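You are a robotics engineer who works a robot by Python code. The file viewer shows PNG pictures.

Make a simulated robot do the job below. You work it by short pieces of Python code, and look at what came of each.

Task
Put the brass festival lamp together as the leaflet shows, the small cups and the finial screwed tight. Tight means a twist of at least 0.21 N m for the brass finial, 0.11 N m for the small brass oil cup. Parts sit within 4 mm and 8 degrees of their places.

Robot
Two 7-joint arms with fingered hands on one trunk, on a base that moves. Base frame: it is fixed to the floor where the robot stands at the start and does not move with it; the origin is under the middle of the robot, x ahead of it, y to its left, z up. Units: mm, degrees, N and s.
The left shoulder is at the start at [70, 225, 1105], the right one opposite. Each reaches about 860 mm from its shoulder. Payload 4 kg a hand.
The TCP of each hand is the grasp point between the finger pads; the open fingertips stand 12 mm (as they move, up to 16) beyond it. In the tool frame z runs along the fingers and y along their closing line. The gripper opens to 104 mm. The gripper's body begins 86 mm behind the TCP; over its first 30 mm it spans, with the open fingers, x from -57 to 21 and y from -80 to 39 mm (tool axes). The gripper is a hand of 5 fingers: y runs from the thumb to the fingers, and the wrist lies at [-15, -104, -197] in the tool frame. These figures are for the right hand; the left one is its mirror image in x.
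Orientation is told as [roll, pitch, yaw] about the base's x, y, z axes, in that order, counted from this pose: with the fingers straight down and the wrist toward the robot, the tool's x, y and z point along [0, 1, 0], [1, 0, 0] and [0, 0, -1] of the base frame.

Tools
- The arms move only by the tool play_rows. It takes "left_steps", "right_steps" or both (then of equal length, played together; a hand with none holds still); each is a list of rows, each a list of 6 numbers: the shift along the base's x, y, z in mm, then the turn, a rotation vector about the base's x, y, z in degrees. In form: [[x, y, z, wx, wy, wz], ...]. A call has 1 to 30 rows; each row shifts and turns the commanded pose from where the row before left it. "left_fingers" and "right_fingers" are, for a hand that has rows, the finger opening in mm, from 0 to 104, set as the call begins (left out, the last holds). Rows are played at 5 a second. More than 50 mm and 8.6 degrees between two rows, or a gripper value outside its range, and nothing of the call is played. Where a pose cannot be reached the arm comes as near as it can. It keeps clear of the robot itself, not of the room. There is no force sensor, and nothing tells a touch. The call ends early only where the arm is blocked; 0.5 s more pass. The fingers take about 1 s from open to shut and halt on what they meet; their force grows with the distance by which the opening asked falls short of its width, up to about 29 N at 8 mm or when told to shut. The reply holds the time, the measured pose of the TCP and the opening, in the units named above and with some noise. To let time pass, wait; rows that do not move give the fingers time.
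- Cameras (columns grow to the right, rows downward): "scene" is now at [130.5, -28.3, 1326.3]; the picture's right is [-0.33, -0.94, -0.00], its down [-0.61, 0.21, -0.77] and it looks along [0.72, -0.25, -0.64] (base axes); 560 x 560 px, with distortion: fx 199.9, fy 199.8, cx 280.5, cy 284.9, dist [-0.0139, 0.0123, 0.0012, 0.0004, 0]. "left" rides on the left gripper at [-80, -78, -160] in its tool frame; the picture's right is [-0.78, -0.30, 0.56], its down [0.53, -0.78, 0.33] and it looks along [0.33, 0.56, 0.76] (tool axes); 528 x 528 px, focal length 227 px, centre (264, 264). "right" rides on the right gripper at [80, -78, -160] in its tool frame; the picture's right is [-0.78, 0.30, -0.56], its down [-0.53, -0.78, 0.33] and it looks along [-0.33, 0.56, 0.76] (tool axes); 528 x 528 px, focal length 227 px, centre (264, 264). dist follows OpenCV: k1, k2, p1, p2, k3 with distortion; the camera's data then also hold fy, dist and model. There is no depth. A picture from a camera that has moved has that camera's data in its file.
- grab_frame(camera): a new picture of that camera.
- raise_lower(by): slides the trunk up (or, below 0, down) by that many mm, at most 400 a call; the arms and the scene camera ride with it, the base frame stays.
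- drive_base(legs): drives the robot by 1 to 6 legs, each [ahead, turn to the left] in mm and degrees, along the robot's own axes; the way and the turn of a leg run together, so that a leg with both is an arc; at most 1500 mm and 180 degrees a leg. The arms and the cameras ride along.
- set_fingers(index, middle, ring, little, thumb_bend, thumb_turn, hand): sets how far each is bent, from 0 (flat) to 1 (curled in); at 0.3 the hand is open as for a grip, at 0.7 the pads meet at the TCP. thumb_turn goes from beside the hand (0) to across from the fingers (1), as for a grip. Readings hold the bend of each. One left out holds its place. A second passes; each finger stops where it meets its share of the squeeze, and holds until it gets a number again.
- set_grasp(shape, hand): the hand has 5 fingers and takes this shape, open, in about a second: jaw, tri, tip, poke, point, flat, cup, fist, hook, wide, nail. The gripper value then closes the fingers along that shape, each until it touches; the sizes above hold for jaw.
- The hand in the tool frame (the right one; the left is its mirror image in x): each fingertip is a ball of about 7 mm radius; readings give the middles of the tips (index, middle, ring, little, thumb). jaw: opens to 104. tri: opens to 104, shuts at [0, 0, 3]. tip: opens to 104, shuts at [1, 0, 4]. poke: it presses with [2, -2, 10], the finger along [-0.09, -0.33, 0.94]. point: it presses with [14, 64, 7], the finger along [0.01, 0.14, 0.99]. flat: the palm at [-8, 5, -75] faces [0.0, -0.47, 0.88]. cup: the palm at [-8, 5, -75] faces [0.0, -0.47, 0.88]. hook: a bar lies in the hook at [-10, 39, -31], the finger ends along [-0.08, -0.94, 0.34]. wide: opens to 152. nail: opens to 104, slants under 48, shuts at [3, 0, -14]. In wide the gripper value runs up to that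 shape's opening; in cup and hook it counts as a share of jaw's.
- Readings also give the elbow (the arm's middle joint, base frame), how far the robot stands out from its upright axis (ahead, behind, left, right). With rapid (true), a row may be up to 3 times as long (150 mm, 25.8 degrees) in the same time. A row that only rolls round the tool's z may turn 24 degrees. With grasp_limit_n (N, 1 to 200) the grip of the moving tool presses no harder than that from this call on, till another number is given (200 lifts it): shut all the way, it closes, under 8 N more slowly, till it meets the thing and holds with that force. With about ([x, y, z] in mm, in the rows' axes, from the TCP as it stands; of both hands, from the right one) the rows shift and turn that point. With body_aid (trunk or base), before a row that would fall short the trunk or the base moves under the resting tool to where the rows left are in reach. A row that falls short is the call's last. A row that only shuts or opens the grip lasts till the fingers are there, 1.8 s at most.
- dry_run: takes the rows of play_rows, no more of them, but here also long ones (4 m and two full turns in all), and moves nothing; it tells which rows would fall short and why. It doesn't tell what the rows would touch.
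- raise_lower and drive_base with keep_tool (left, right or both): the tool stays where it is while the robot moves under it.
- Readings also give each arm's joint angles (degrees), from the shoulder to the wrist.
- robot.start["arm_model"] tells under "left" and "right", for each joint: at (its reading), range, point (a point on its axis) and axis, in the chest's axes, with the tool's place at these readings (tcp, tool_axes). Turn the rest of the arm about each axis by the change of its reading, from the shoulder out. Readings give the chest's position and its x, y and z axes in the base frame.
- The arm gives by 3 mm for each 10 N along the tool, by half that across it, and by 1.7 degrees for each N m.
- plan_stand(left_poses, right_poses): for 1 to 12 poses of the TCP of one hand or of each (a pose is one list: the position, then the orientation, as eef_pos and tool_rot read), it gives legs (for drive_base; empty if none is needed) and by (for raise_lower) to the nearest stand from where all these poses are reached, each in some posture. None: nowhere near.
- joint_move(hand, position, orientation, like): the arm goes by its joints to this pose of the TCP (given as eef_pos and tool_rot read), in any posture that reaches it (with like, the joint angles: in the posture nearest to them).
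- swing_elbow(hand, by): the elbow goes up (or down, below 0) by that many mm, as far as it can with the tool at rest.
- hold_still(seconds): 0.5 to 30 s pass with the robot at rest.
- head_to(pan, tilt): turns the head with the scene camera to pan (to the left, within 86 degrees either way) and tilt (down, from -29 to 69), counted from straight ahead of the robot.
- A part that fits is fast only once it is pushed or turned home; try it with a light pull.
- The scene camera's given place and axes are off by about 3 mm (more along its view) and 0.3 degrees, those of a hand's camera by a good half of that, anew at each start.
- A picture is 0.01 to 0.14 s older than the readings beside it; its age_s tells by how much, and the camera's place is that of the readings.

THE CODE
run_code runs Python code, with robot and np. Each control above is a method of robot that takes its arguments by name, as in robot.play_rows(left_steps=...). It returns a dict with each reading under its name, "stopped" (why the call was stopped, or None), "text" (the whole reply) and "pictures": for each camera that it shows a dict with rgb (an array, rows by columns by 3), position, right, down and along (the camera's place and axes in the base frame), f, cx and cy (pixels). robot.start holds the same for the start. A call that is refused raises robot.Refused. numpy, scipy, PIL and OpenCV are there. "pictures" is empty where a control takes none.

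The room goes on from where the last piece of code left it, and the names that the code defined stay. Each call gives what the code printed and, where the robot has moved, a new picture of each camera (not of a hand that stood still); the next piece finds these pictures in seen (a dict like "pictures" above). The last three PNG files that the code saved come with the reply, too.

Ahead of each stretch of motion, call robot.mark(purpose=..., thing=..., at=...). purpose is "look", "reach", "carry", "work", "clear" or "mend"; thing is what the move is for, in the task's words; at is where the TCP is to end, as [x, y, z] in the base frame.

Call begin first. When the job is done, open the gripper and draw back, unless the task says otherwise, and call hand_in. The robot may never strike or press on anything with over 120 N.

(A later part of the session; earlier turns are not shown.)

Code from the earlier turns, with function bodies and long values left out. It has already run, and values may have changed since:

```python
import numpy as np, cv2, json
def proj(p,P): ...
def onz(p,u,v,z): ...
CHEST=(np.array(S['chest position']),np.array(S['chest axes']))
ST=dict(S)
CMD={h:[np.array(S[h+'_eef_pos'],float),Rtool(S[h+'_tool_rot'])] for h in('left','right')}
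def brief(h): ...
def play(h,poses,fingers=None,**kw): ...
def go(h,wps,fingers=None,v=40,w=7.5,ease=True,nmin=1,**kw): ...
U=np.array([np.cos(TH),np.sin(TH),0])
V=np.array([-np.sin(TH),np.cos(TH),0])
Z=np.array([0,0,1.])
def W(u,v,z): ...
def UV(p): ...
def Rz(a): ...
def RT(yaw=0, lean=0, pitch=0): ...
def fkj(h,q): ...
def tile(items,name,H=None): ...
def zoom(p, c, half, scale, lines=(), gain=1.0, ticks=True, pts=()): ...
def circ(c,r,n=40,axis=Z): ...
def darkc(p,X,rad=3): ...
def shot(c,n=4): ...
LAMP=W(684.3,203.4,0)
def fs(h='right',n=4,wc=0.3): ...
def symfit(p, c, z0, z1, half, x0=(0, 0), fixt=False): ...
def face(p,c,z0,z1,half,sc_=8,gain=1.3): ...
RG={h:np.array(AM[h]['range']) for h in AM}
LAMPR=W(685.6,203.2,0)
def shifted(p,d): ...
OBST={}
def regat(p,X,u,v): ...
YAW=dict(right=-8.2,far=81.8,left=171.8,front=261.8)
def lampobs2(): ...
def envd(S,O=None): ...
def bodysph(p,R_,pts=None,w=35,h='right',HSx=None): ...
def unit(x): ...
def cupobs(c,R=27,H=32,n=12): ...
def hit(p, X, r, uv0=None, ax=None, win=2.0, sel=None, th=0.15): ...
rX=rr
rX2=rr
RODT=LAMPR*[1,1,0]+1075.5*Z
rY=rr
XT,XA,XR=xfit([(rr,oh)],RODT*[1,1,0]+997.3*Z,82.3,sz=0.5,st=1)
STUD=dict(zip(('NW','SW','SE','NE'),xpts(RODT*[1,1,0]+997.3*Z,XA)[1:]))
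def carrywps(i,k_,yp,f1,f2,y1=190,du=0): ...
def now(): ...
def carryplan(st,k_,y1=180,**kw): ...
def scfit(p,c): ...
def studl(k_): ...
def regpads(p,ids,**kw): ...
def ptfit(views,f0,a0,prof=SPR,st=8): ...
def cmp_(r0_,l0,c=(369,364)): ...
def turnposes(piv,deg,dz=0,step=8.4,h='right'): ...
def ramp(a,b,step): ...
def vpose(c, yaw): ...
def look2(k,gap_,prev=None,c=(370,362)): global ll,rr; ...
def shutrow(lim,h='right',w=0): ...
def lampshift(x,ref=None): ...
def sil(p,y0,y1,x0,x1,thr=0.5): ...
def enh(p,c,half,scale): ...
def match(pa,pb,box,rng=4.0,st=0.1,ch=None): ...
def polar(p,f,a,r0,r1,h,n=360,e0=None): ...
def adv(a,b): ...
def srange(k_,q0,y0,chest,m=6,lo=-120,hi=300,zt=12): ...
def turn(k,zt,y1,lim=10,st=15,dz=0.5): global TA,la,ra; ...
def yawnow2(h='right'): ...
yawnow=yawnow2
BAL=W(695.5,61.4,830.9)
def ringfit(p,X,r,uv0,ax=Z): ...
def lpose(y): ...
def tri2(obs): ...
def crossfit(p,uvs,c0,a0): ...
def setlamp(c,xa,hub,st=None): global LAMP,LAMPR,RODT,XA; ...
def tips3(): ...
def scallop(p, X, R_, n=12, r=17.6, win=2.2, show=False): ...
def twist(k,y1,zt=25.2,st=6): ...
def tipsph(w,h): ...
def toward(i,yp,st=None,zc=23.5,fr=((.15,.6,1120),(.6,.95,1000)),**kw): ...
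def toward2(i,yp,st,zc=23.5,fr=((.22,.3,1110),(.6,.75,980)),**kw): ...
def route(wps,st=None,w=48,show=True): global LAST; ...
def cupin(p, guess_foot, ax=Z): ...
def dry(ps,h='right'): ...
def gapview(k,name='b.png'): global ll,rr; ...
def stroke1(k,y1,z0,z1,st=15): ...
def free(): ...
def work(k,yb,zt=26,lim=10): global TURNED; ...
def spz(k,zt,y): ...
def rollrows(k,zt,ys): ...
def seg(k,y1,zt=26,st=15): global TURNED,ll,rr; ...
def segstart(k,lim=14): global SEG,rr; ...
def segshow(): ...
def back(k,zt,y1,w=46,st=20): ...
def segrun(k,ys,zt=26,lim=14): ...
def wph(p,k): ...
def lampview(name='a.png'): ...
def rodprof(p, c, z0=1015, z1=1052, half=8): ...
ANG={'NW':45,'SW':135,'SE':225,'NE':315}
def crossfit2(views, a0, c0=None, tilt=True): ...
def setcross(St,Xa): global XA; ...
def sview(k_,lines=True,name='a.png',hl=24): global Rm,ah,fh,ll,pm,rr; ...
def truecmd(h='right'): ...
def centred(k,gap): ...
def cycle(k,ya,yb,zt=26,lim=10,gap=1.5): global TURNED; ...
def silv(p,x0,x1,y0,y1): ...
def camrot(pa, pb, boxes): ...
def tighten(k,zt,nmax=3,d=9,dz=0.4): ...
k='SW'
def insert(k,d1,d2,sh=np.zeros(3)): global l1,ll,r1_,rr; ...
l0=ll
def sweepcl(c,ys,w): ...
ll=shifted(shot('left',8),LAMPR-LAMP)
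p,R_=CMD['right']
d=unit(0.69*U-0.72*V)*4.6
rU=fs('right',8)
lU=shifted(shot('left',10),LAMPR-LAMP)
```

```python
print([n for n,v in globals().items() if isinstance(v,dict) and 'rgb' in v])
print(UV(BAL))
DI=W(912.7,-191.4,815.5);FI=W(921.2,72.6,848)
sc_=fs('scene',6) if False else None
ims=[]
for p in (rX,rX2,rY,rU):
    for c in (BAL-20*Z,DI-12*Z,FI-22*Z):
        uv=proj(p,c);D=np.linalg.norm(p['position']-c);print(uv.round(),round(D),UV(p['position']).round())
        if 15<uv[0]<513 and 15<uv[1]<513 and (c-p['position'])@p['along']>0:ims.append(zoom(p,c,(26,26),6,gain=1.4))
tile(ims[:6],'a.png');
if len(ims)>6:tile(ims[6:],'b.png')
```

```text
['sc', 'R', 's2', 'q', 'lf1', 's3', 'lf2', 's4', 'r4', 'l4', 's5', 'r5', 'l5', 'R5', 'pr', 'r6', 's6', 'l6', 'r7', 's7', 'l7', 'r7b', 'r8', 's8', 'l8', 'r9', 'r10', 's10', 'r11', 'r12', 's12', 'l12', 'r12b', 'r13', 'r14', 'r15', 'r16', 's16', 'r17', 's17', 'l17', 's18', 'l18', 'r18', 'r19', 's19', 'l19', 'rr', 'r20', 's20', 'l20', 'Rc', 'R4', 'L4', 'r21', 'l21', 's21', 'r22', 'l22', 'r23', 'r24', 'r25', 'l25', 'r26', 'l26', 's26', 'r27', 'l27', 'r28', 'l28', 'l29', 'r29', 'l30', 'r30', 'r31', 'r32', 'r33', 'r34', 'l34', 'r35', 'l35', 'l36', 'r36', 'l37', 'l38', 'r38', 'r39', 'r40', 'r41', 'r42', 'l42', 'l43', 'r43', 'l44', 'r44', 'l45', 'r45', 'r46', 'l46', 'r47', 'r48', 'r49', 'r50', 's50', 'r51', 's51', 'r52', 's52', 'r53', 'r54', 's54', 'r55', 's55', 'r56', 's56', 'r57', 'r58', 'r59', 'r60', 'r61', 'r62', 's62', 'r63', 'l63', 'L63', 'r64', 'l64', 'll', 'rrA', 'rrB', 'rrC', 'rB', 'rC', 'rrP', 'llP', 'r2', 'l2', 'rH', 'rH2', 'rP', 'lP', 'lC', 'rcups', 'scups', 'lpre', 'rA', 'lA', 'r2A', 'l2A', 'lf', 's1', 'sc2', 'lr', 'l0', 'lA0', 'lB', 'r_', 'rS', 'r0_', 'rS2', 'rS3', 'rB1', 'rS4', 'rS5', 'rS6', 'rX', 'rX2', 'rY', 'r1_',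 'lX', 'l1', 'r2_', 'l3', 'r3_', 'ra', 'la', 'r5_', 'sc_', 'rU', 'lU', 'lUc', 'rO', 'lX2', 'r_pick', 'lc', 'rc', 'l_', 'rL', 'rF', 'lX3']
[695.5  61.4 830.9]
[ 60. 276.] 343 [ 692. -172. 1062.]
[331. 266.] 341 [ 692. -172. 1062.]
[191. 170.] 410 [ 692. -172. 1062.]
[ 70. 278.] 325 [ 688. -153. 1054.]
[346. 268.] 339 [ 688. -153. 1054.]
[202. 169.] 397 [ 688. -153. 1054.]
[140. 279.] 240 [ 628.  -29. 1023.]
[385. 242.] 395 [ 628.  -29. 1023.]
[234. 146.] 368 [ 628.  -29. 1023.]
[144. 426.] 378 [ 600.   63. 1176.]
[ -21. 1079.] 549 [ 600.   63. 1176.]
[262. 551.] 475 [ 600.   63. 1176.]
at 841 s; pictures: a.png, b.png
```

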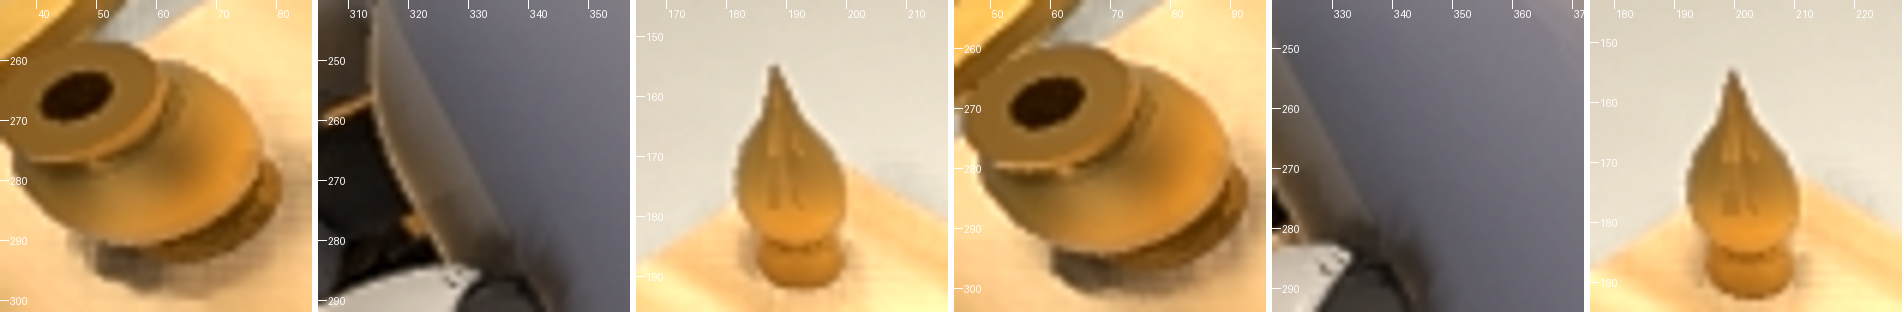

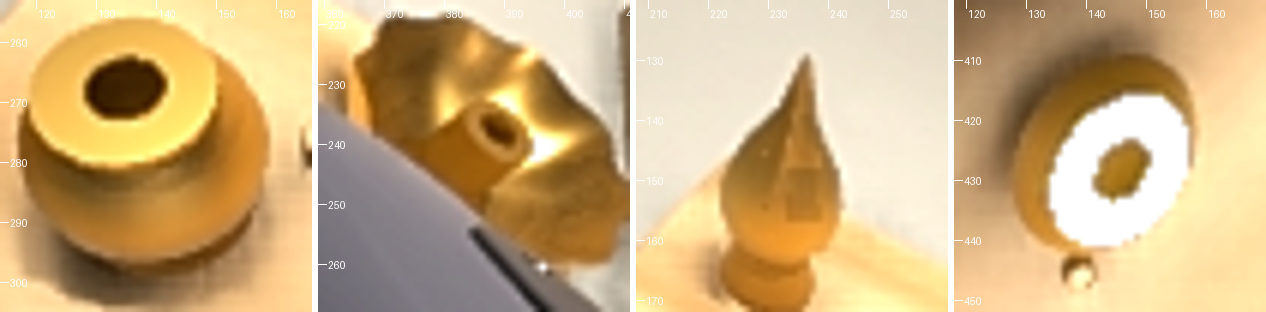

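```python
PICS={n:v for n,v in globals().items() if isinstance(v,dict) and 'rgb' in v and 'position' in v}
def bestviews(c,n=8):
    out=[]
    for nm,p in PICS.items():
        try:uv=proj(p,c)
        except Exception:continue
        d=(c-p['position'])@p['along']
        if d>0 and 25<uv[0]<p['rgb'].shape[1]-25 and 25<uv[1]<p['rgb'].shape[0]-25:
            px=p['rgb'][int(uv[1]),int(uv[0])].astype(float)
            if px[0]>1.7*px[2] and px[0]>50:out.append((round(d/p['f'],2),nm,round(np.degrees(np.arcsin((p['position'][2]-c[2])/np.linalg.norm(p['position']-c))))))
    return sorted(out)[:n]
for nm,c in (('bal',BAL-18*Z),('dish',DI-8*Z),('fin',FI-32*Z)):print(nm,bestviews(c,16))
```

```text
bal [(np.float64(0.7), 'r32', 68), (np.float64(0.7), 'r33', 69), (np.float64(0.92), 'rY', 62), (np.float64(0.93), 'r31', 73), (np.float64(1.06), 'r21', 59), (np.float64(1.07), 'r46', 83), (np.float64(1.08), 'rX2', 48), (np.float64(1.09), 'r25', 56), (np.float64(1.11), 'rX', 47), (np.float64(1.24), 'L4', 57), (np.float64(1.33), 'l63', 35), (np.float64(1.35), 'r0_', 78), (np.float64(1.41), 'l0', 42), (np.float64(1.41), 'l1', 42), (np.float64(1.41), 'l2', 42), (np.float64(1.41), 'l3', 42)]
dish [(np.float64(0.87), 'rH2', 62), (np.float64(1.23), 'r25', 67), (np.float64(1.24), 'r41', 67), (np.float64(1.52), 'rY', 33), (np.float64(1.81), 'r21', 34), (np.float64(1.87), 'r6', 54), (np.float64(2.1), 'rB1', 23), (np.float64(2.26), 'r4', 50), (np.float64(2.27), 'R4', 50), (np.float64(2.59), 'L4', 30), (np.float64(2.65), 'R', 34), (np.float64(2.65), 'Rc', 34), (np.float64(3.06), 's16', 39), (np.float64(3.06), 's17', 39), (np.float64(3.42), 's6', 44), (np.float64(3.43), 's18', 44)]
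fin [(np.float64(0.52), 'rrC', 72), (np.float64(1.01), 'rB', 38), (np.float64(1.01), 'rrB', 38), (np.float64(1.06), 'r23', 40), (np.float64(1.06), 'r24', 40), (np.float64(1.15), 'r46', 57), (np.float64(1.18), 'rrA', 44), (np.float64(1.31), 'r63', 54), (np.float64(1.32), 'r22', 50), (np.float64(1.32), 'r64', 48), (np.float64(1.39), 'lC', 28), (np.float64(1.43), 'lB', 32), (np.float64(1.47), 'r20', 24), (np.float64(1.47), 'rY', 34), (np.float64(1.48), 'r43', 62), (np.float64(1.5), 'r40', 26)]
at 841 s; pictures: none, as the robot has not moved
```

```python
tile([zoom(PICS[n],BAL-18*Z,(36,36),6,gain=1.3) for n in ('r32','rY','r21','l63')],'a.png')
tile([zoom(PICS[n],DI-10*Z,(52,52) if n=='rH2' else (40,40),4.6 if n=='rH2' else 6,gain=1.3) for n in ('rH2','r25','r41','rY')],'b.png')
tile([zoom(PICS[n],FI-28*Z,(36,36),6,gain=1.3) for n in ('rB','r23','r46','lC')],'c.png')
```

```text
at 841 s; pictures: a.png, b.png, c.png
```

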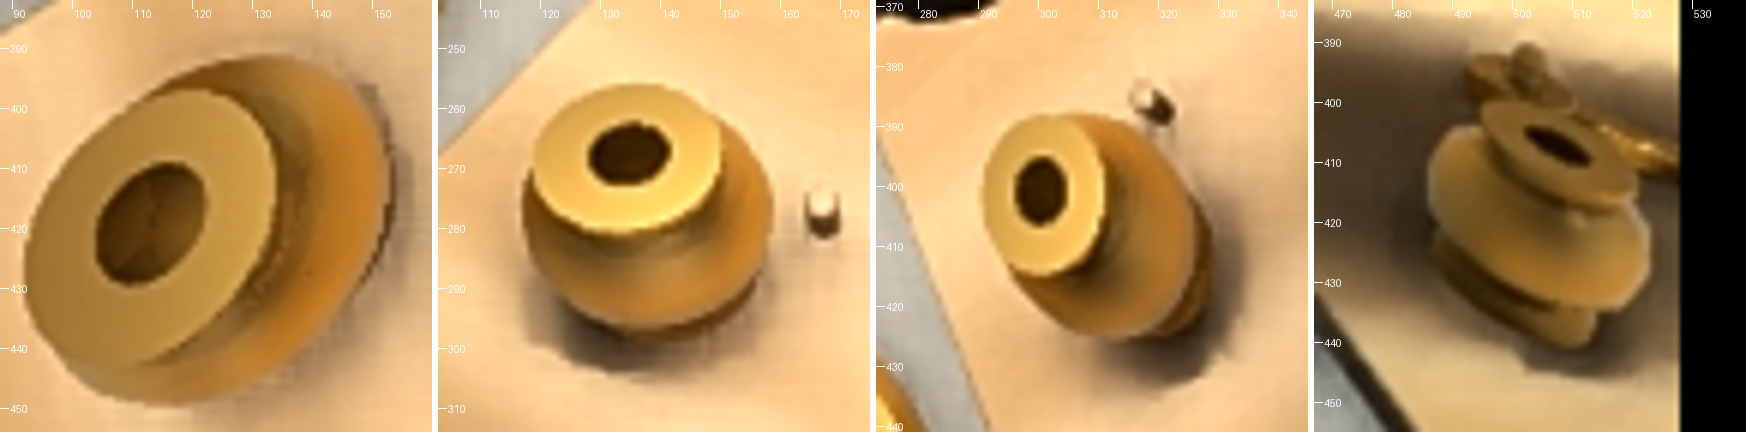

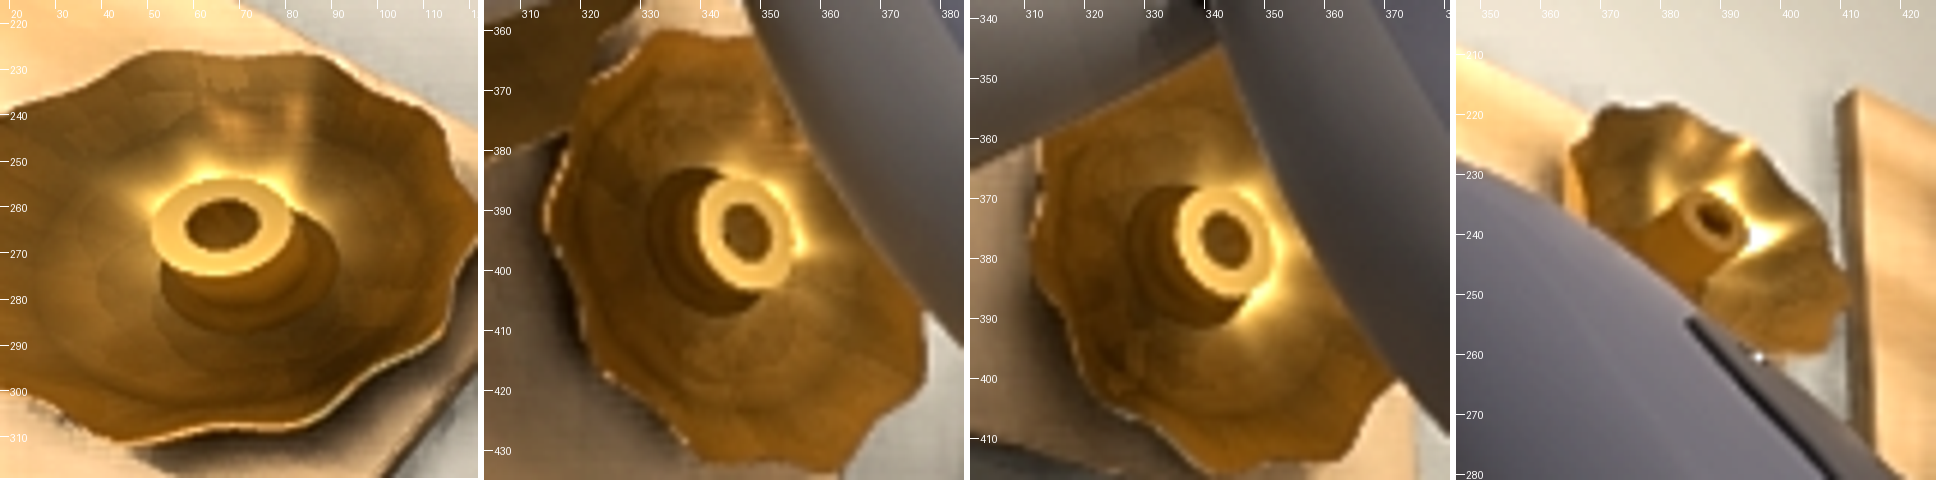

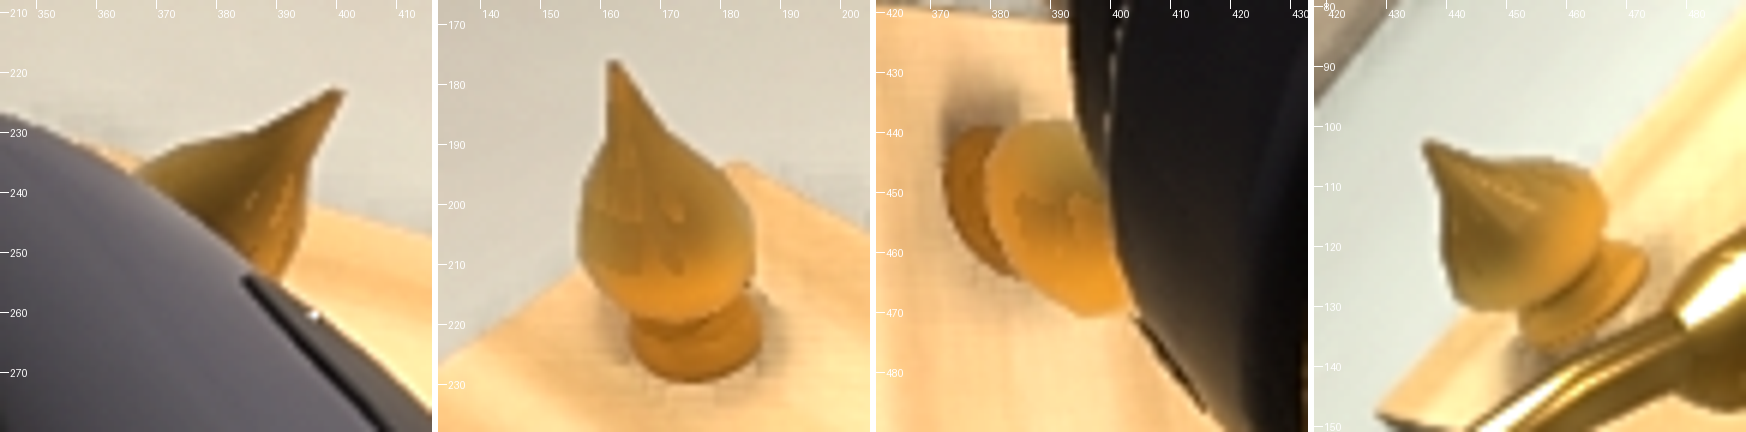

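```python
def ov(p,top,prof,r0,half,s,gain=1.3,uv0=None):
    u=hit(p,top,r0,win=3,uv0=uv0) if r0 else uv0;q=regat(p,top,*u)
    return zoom(q,top-prof[-1][1]/2*Z,(half,half),s,gain=gain,lines=[(circ(top-h*Z,r,40),i%5) for i,(r,h) in enumerate(prof)])
BP=[(13,0),(13,3),(19,20),(15,37),(15,40)]
tile([ov(PICS[n],BAL,BP,13,34,7) for n in ('r32','rY','rX2','l63')],'a.png')
DP=[(10.5,0),(12,17),(40,4),(30,14),(15,24)]
tile([ov(PICS[n],DI,DP,10.5,h,s) for n,h,s in (('rH2',64,3.8),('r25',44,5.4),('r41',44,5.4),('rY',40,6))],'b.png')
```

```text
at 841 s; pictures: a.png, b.png
```

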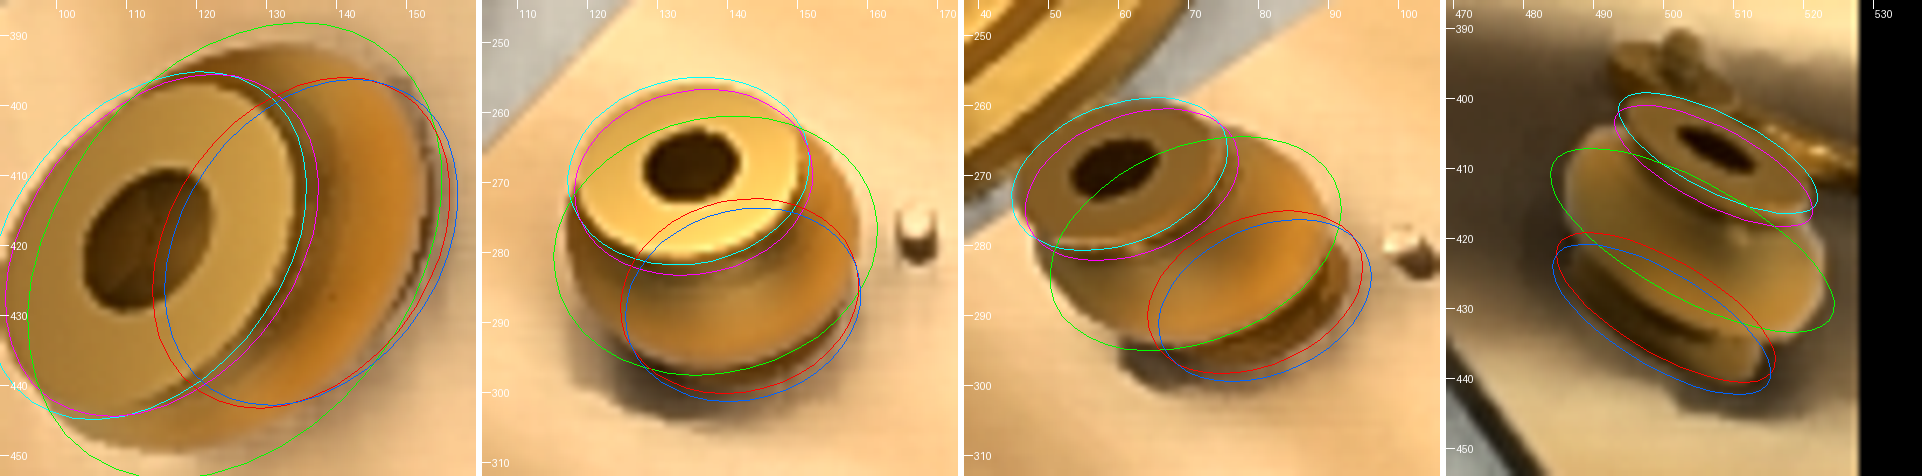

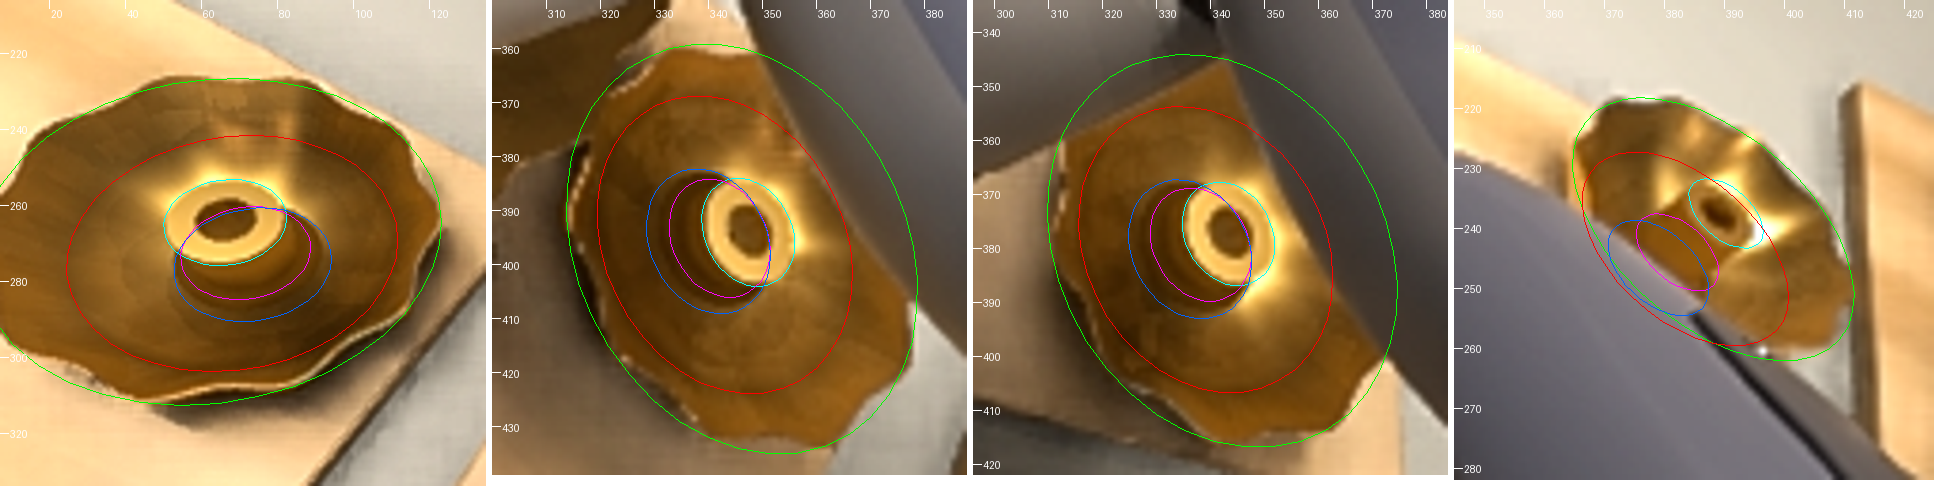

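```python
print(RG['right'].tolist(),UV(CHEST[0]),ST['right_joint angles'])
T_,Ro,pts,J=fkj('right',np.array(ST['right_joint angles']));P_=UV(pts@CHEST[1]+CHEST[0]);print(P_.round(),np.linalg.norm(P_[3]-P_[1]),np.linalg.norm(P_[5]-P_[3]))
print(np.array(OBST['cupR']).round()[:3],UV(np.array(OBST['board'])[:,:3]).round(),np.array(OBST['board'])[:,3])
OB_=OBST.pop('board')
O=lampobs2();H=tipsph(44,'right')
for y in range(20,181,10):
    print(y,[round(float(envd(bodysph(*vpose(BAL+(-5+dz)*Z,y),None,HSx=H),O)[0].min())) for dz in (0,6,12,18,25,40)])
```

```text
[[-66.0, 170.0], [-23.0, 147.0], [-147.0, 147.0], [2.0, 144.0], [-164.0, 164.0], [-115.0, 115.0], [-172.0, 172.0]] [ 236.5   -1.5 1334.3] [89.9, 45.4, -112.9, 113.8, 93.1, -32.9, -19.8]
[[ 379.  -94. 1334.]
 [ 417. -153. 1335.]
 [ 513. -175. 1334.]
 [ 743. -207. 1326.]
 [ 741. -114. 1288.]
 [ 697.   78. 1213.]
 [ 684.  108. 1169.]] 330.573131708684 310.5980289112608
[[717. -28. 960.   6.]
 [712. -17. 960.   6.]
 [703. -11. 960.   6.]] [[ 696.   61.  815.]
 [ 921.   73.  830.]
 [ 913. -191.  790.]] [17. 18. 35.]
20 [17, 13, 10, 8, 5, 1]
30 [18, 15, 11, 8, 4, -1]
40 [16, 14, 11, 7, 3, -3]
50 [13, 9, 6, 4, 2, -7]
60 [10, 6, 2, 0, -2, -9]
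70 [8, 4, 0, -3, -5, -12]
80 [7, 3, -1, -4, -6, -13]
90 [7, 4, 1, -2, -4, -12]
100 [7, 4, 2, 1, -1, -12]
110 [8, 5, 1, -1, -2, -12]
120 [9, 4, 1, -2, -3, -10]
130 [4, 1, -3, -6, -7, -14]
140 [-2, -6, -9, -11, -12, -16]
150 [-6, -11, -15, -17, -17, -21]
160 [-8, -13, -18, -22, -21, -25]
170 [-10, -14, -17, -19, -20, -23]
180 [-11, -15, -18, -18, -21, -19]
at 841 s; pictures: none, as the robot has not moved
```

```python
St={k_:LAMPR+Rz(93.5+ANG[k_]-11.8)@np.array([66.5,0,0])+990.3*Z for k_ in ANG};setcross(St,93.5)
OBST['board']=[np.r_[FI*[1,1,0]+830*Z,18],np.r_[DI*[1,1,0]+790*Z,38]]
p,R_=CMD['right'];y0=yawnow();print(UV(p),y0)
BP=[(12.2,0),(12.2,3.5),(17.3,19),(13.5,36.5),(13.5,40)]
Rb=RT(35,0);xb=Rb[:,0];gb=BAL+(-2.8)*Z
pre=[(p+1*Z,R_),(p+20*Z,R_),(p+40*Z-6*V,RT(y0-3,0))]
wps=pre+[vpose(W(655,95,1085),95),vpose(W(700,0,1040),62),vpose(W(735,-8,930),40),vpose(gb-38*xb+32*Z,35),vpose(gb-16*xb+14*Z,35)]
ps,o=route(wps,w=48);print(len(ps));dry(ps)
```

```text
[ 640.8  169.6 1014.2] 114.0
[ 641.  170. 1034.] 114 [  92.   46. -112.  115.   94.  -35.  -19.] [ 743. -209. 1336.] 0.0
[ 660.   85. 1080.] 92 [ 102.   66. -116.  132.   77.  -39.   11.] [ 702. -318. 1357.] 0.0
[ 692.   18. 1048.] 68 [  97.   80. -118.  137.   54.  -42.   35.] [ 655. -382. 1334.] 0.0
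[726.  -6. 957.] 45 [  81.   74. -121.  129.   19.  -44.   76.] [ 673. -361. 1308.] 0.1
[713.  36. 855.] 35 [  64.   55. -118.  115.    3.  -55.  102.] [ 708. -275. 1238.] 0.0
[705.  48. 842.] 35 [  62.   52. -118.  113.    3.  -56.  104.] [ 710. -259. 1225.] 0.0
[[  6.  33.  50.  65.  73.  85.  82.  80.  65.  68.  70.  48.  30.  21.]
 [201. 239. 277. 303. 310. 316. 318. 314. 285. 255. 223. 185. 150. 134.]] max joint step 17.0
14
every row is in reach
at 841 s; pictures: scene
```

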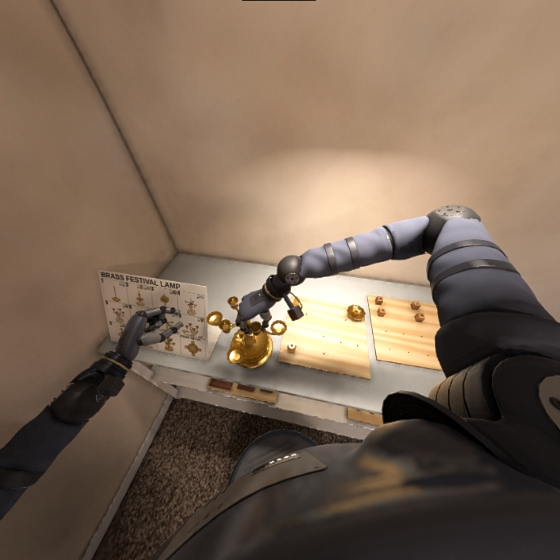

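```python
pre=[(p+8*Z,R_,9),(p+38*Z-2*V,RT(y0,0),22)]
wps=pre+[vpose(W(652,110,1072),100),vpose(W(690,20,1035),68),vpose(W(728,0,935),42),vpose(gb-38*xb+32*Z,35),vpose(gb-18*xb+16*Z,35)]
ps,o=route(wps,w=48);print(len(ps))
if dry(ps):
    robot.mark(purpose='clear',thing='small brass oil cup',at=(p+38*Z).round().tolist())
    play('right',[(p,R_)],48,grasp_limit_n=12);print(ST['right_width'])
    robot.mark(purpose='reach',thing='short baluster',at=ps[-1][0].round().tolist())
    play('right',ps);brief('right')
    rr=fs('right',8);ll=shifted(shot('left',8),LAMPR-LAMP)
    u=hit(rr,BAL,12.2,win=4);Xb=onz(rr,*u,BAL[2]);print(UV(Xb),UV(Xb-BAL),'lamp',match(l0,ll,(283,345,326,392)))
    tile([zoom(rr,BAL-15*Z,(50,50),8,gain=1.4,lines=[(circ(Xb-h*Z,r,40),i%5) for i,(r,h) in enumerate(BP)]),zoom(ll,(400,345),(75,65),6.2,gain=1.3)],'a.png')
```

```text
[ 641.  170. 1019.] 114 [  90.   45. -113.  114.   93.  -33.  -19.] [ 743. -206. 1329.] 0.0
[ 648.  130. 1065.] 105 [  98.   55. -114.  124.   88.  -36.   -5.] [ 728. -262. 1355.] 0.0
[ 675.   56. 1050.] 81 [  97.   71. -118.  134.   62.  -38.   24.] [ 685. -346. 1340.] 0.0
[706.  11. 992.] 57 [  85.   76. -118.  133.   31.  -42.   59.] [ 668. -367. 1317.] 0.0
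[722.  17. 892.] 38 [  67.   63. -116.  121.    8.  -51.   93.] [ 697. -312. 1262.] 0.1
[706.  47. 844.] 35 [  60.   53. -115.  114.    3.  -56.  101.] [ 706. -267. 1221.] 0.0
[[  3.   7.  24.  37.  46.  53.  69.  69.  60.  48.  53.  62.  46.  32.  22.]
 [191. 202. 221. 256. 283. 292. 300. 304. 298. 275. 253. 227. 189. 153. 137.]] max joint step 15.0
15
every row is in reach
48.4
right t 846.3 pos [702.0, -100.6, 846.6] rot [0.0, -0.5, 23.6] w 48.4 q [59.5, 54.0, -113.3, 114.8, 3.0, -56.3, 99.8] err [ 1.6 -1.9  2.5] [ 0.2 -0.5  0.4] stopped None
[693.5  62.  830.9] [-2.   0.6  0. ] lamp ([-0.12, 0.06], 0.976)
at 846 s; pictures: scene, right, a.png
```

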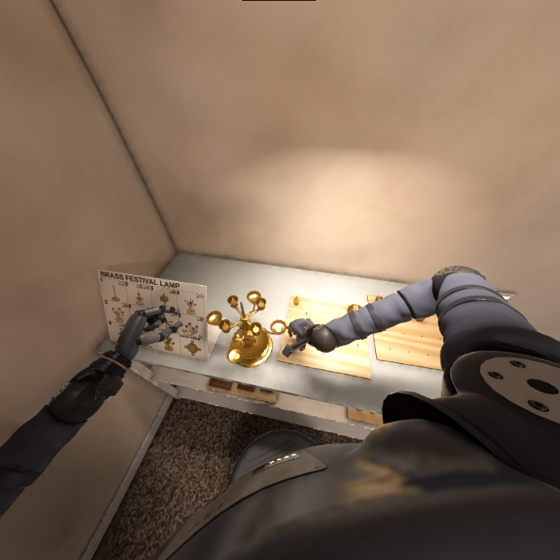

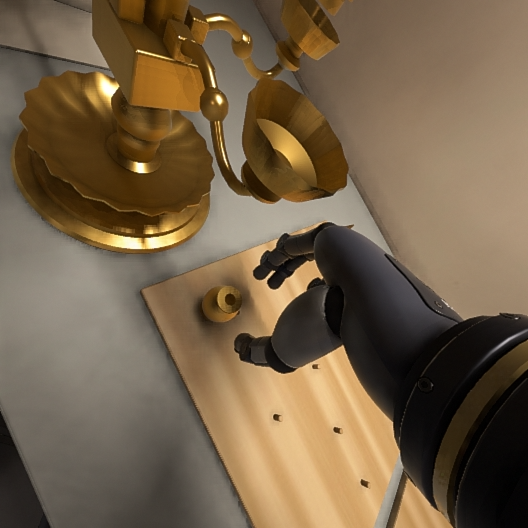

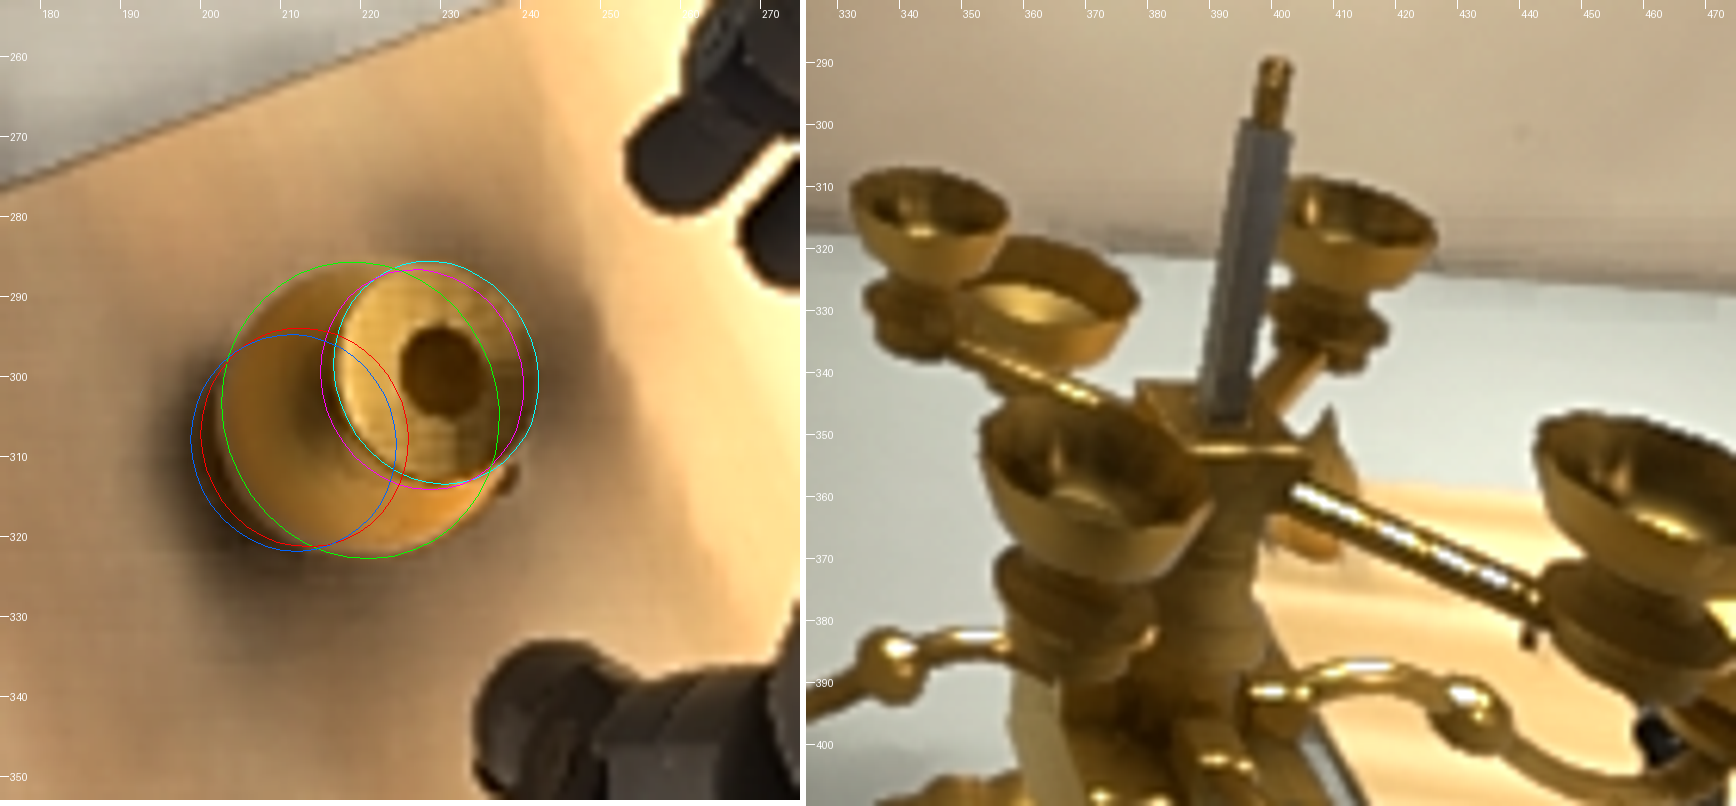

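```python
pm,Rm=rr['tool'];pc=CMD['right'][0];print(UV(pm-pc))
Xb=onz(rr,*u,BAL[2]+(pm[2]-pc[2]-1.3));rel=Xb-pm;print('rel',UV(rel))
tg=pc+rel+(-2.3)*Z;print(UV(tg),UV(tg-gb))
robot.mark(purpose='reach',thing='short baluster',at=tg.round().tolist())
go('right',[(tg-4*xb+4*Z,Rb),(tg,Rb)],v=9,ease=False)
rr=fs('right',8);pm,Rm=rr['tool'];u=hit(rr,pm+2.3*Z,12.2,win=4);Xb=onz(rr,*u,pm[2]+2.3);print('in tool',Rm.T@(Xb-pm),tips3().tolist())
tile([zoom(rr,(255,305),(50,50),8,gain=1.4,lines=[(circ(Xb-h*Z,r,40),i%5) for i,(r,h) in enumerate(BP)])],'a.png')
```

```text
[ 1.4 -0.9  1.7]
rel [-14.   16.3 -14.5]
[691.9  62.9 827.3] [-3.6  1.5 -0.8]
right t 847.4 pos [691.4, -79.2, 830.6] rot [0.1, -0.3, 23.6] w 48.4 q [56.6, 49.7, -112.4, 112.5, 1.6, -58.5, 101.3] err [1.3 0.7 3.3] [ 0.2 -0.2  0.4] stopped None
in tool [-0.4 -0.4 -2.3] [[9.0, 30.4, 3.4], [-8.2, 31.7, 3.8], [0.0, -32.0, 3.2]]
at 847 s; pictures: scene, right, a.png
```

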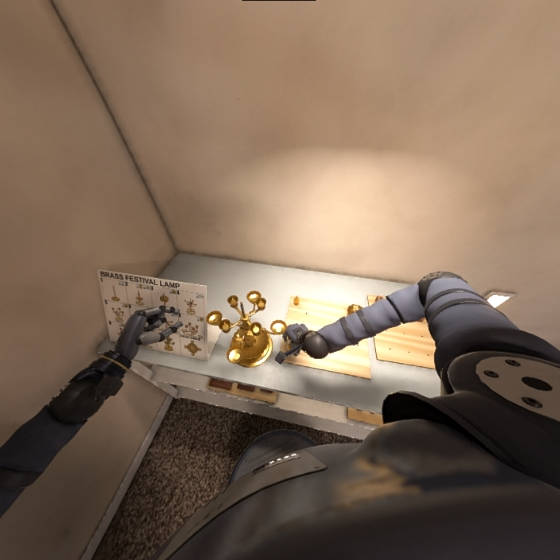

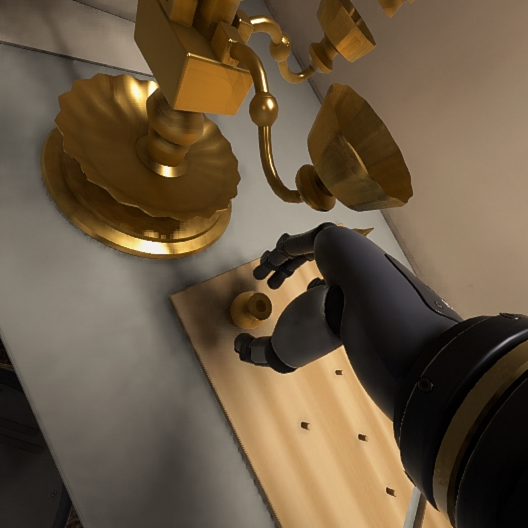

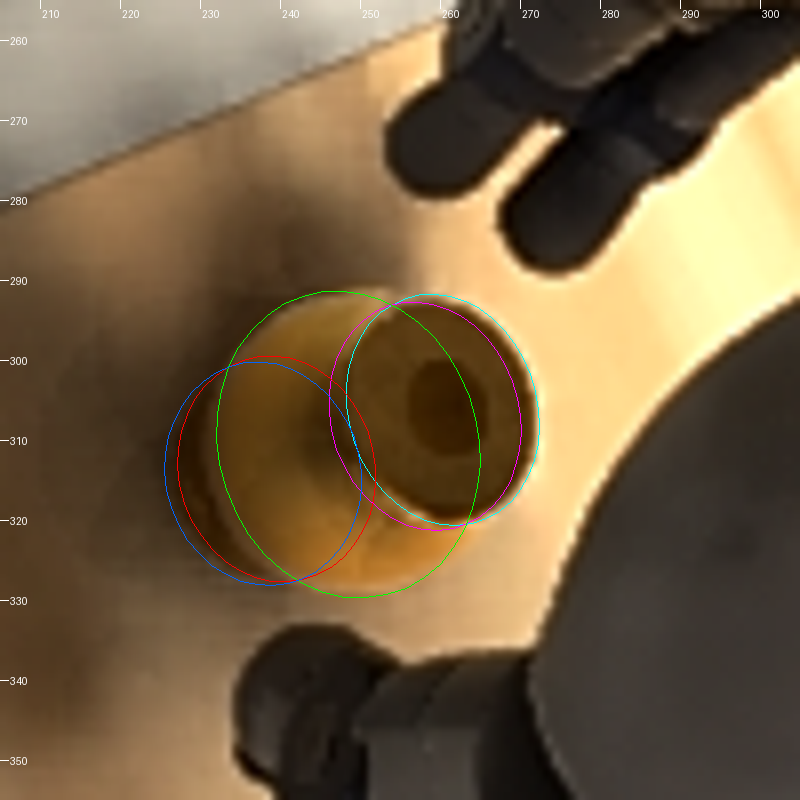

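```python
rb0=rr
p,R_=CMD['right'];p=p-1.2*Z+0.5*R_[:,0]*-1
play('right',[(p,R_),(p,R_),(p,R_),(p,R_),(p,R_)],0,grasp_limit_n=12)
rr=fs('right',8);pm,Rm=rr['tool'];print(UV(pm),tips3().tolist(),ST['right_width'])
u=darkc(rr,pm+2.3*Z,6);Xb=onz(rr,*u,pm[2]+2.3);print('in tool',Rm.T@(Xb-pm))
tile([zoom(rr,(255,305),(50,50),8,gain=1.7,lines=[(circ(Xb-h*Z,r,40),i%5) for i,(r,h) in enumerate(BP)])],'a.png')
```

```text
[693.9  61.5 829.4] [[9.4, 16.2, 3.5], [-8.5, 17.4, 3.7], [-0.1, -18.2, 4.3]] 17.2
in tool [-1.3 -0.9 -2.3]
at 849 s; pictures: scene, right, a.png
```

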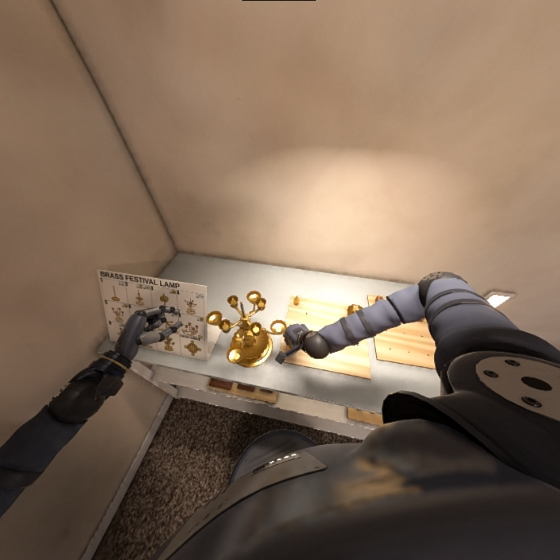

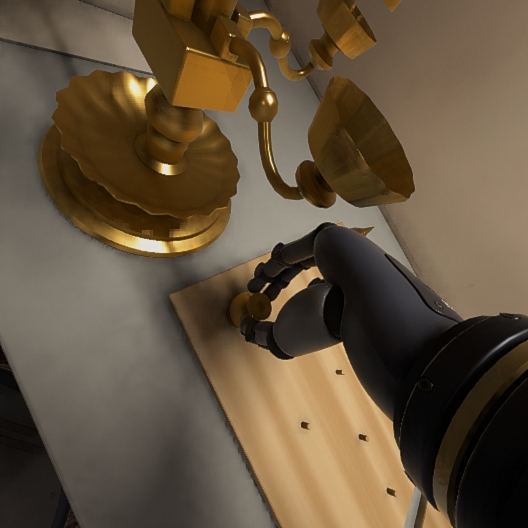

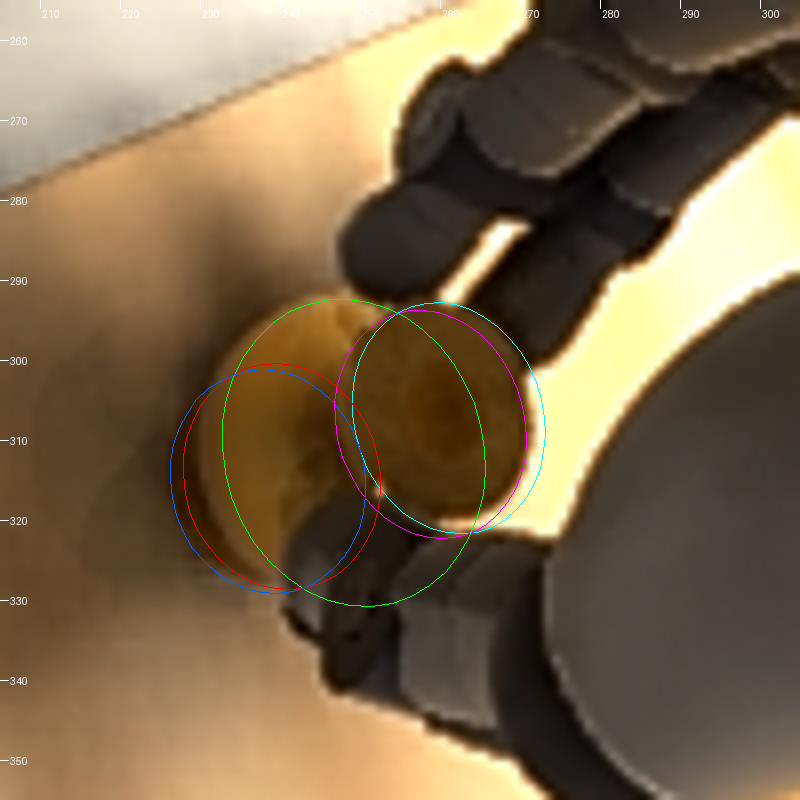

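```python
def partcl(ps,S):
    O=lampobs2();return np.array([min(envd(np.array([np.r_[p+R_@np.array(s[:3]),s[3]] for s in S]),O)[0].min(),999) for p,R_ in ps]).round()
p,R_=CMD['right'];GB=(np.array([0,0,37.8]),np.array([0,0,-1.]))
hov=RODT+(10+37.8-2)*Z
for yw in (100,):
    wps=[(p+5*Z,R_,6),(p+13*Z,R_,9),(p+24*Z-32*xb,R_,25),vpose(W(722,5,930),45),vpose(W(705,40,1060),68),vpose(W(690,150,1128),92),vpose(hov+3*Z-12*V,yw),vpose(hov,yw)+(14,)]
    ps,o=route(wps,w=20);print(len(ps),partcl(ps,[(0,0,18,18),(0,0,32,14)]));dry(ps)
    print(dry(ps+[vpose(RODT*[1,1,0]+z*Z,yw) for z in (1090,1060,1030)]))
```

```text
[692.  63. 829.] 35 [  57.   49. -112.  112.    2.  -59.  101.] [ 703. -253. 1198.] 0.0
[712.  31. 864.] 37 [  62.   58. -113.  118.    5.  -54.   96.] [ 700. -294. 1234.] 0.0
[715.  18. 980.] 54 [  83.   73. -117.  131.   29.  -43.   64.] [ 677. -356. 1308.] 0.1
[ 700.   74. 1081.] 75 [ 102.   69. -115.  131.   67.  -43.   28.] [ 694. -333. 1351.] 0.0
[ 687.  183. 1126.] 97 [ 105.   48. -110.  115.   94.  -41.    2.] [ 736. -223. 1385.] 0.0
[ 684.  220. 1121.] 100 [ 103.   41. -108.  109.   98.  -41.   -2.] [ 742. -184. 1382.] 0.1
[[ 14.  11.  19.  30.  44.  53.  48.  60.  89.  88.  83.  66.  45.  40.  38.]
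 [120. 124. 137. 161. 199. 235. 260. 287. 314. 312. 302. 293. 271. 253. 248.]] max joint step 15.0
15 [56. 58. 75. 93. 82. 71. 52. 50. 65. 71. 67. 61. 25.  3.  0.]
every row is in reach
every row is in reach
True
at 849 s; pictures: scene
```

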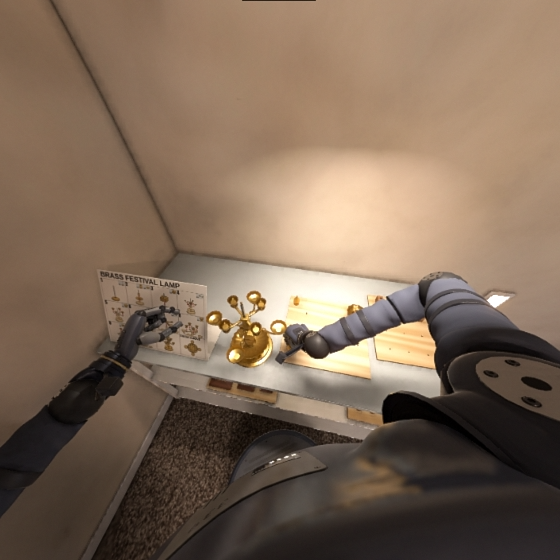

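```python
first=[(p+z*Z,R_) for z in (3,8,13)]
wps=[(p+22*Z-28*xb,R_,20),vpose(W(722,5,930),45),vpose(W(705,40,1060),68),vpose(W(690,150,1130),92),vpose(hov+4*Z-14*V,100),vpose(hov,100)+(12,)]
ps,o=route(wps,st=(first[-1][0],R_,now()[2]),w=20,show=False);ps=first+ps
print([UV(q).round().tolist() for q,_ in ps],LAST[2][0])
if dry(ps):
    robot.mark(purpose='carry',thing='short baluster',at=hov.round().tolist())
    play('right',ps);brief('right');print(tips3().tolist())
    rr=fs('right',8);ll=shifted(shot('left',8),LAMPR-LAMP);pm,Rm=rr['tool'];top=pm+Rm@np.array([0,0,-2.3])
    ln=[(circ(top+h*Rm[:,2],r,40,Rm[:,2]),i%5) for i,(r,h) in enumerate(BP)]
    tile([zoom(rr,(245,310),(50,50),8,gain=1.5,lines=ln+[(np.array([RODT,RODT-150*Z]),1)]),face(ll,RODT,1035,1140,40,8)],'a.png')
```

```text
[[692.0, 63.0, 829.0], [692.0, 63.0, 834.0], [692.0, 63.0, 839.0], [697.0, 55.0, 842.0], [708.0, 40.0, 848.0], [714.0, 24.0, 884.0], [720.0, 9.0, 921.0], [718.0, 13.0, 959.0], [713.0, 23.0, 998.0], [708.0, 34.0, 1037.0], [703.0, 53.0, 1068.0], [699.0, 87.0, 1090.0], [694.0, 121.0, 1112.0], [689.0, 156.0, 1129.0], [685.0, 196.0, 1126.0], [684.0, 214.0, 1123.0], [684.0, 220.0, 1121.0]] [14. 26. 34. 51. 49. 50. 71. 95. 86. 77. 62. 42. 40. 38.]
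every row is in reach
right t 852.8 pos [716.4, 74.7, 1124.6] rot [-0.1, -0.3, 88.4] w 16.1 q [101.3, 41.4, -106.7, 108.8, 96.7, -41.3, -2.7] err [ 1.6 -0.4  3.3] [ 0.3 -0.1  0.2] stopped None
[[8.7, 13.0, 3.5], [-8.2, 16.9, 3.1], [0.0, -14.6, 3.4]]
at 853 s; pictures: scene, right, a.png
```

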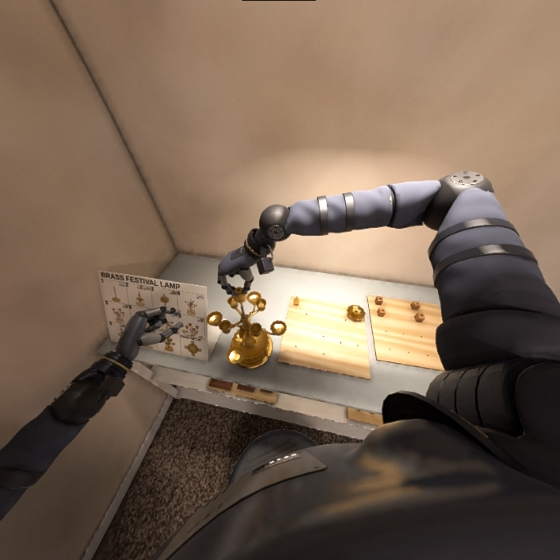

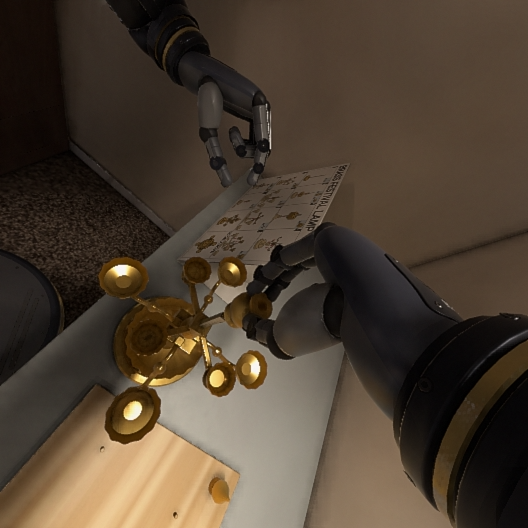

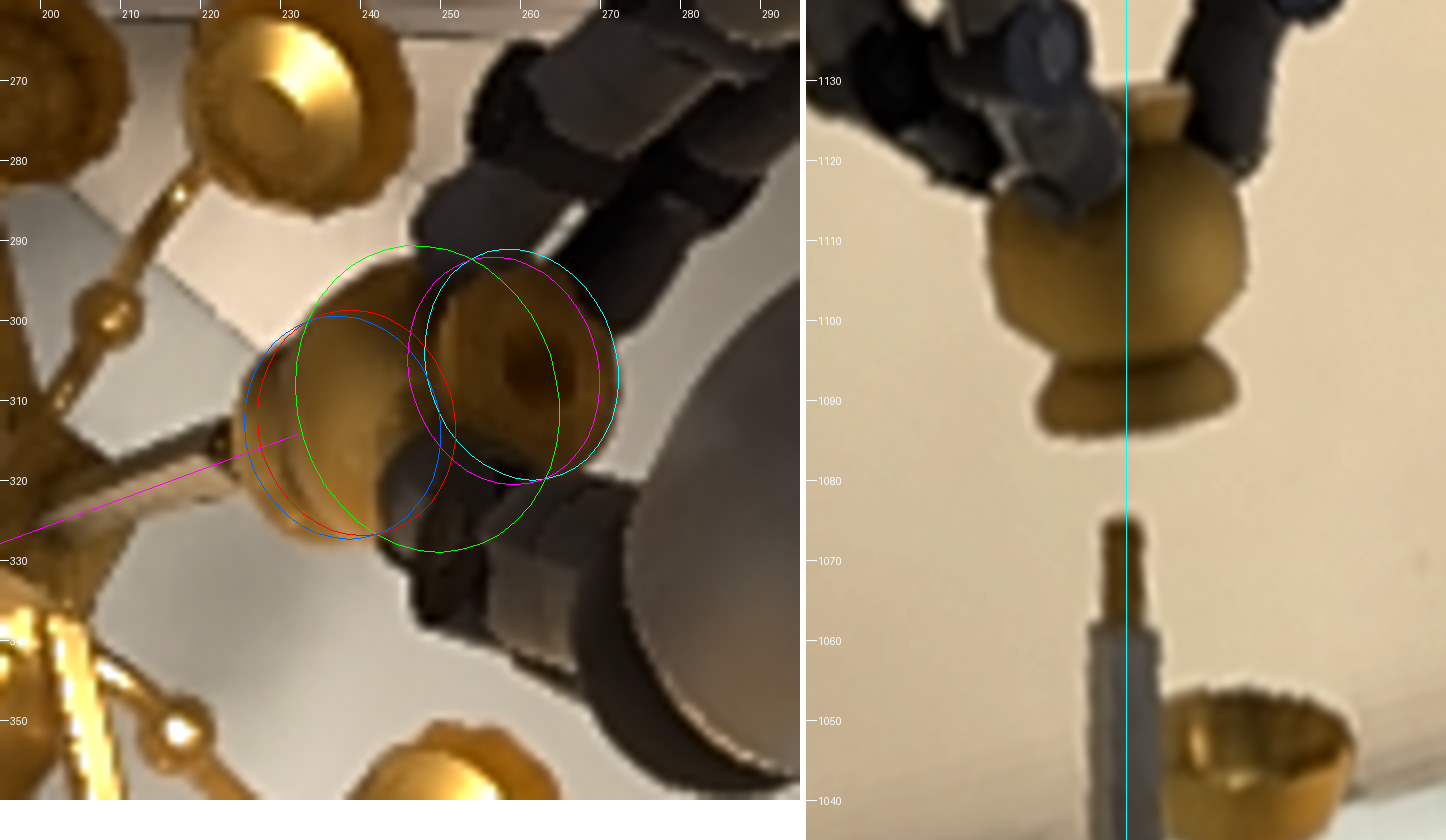

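```python
print(symfit(ll,RODT,1084,1111,24),symfit(ll,RODT,1063,1075,7,fixt=True))
tile([zoom(rr,(248,310),(30,26),16,gain=2.2),face(ll,RODT,1080,1134,24,15)],'a.png')
```

```text
([2.14, -8.0], np.float64(0.0021)) ([-0.41, -1.54], np.float64(0.0031))
at 853 s; pictures: a.png
```

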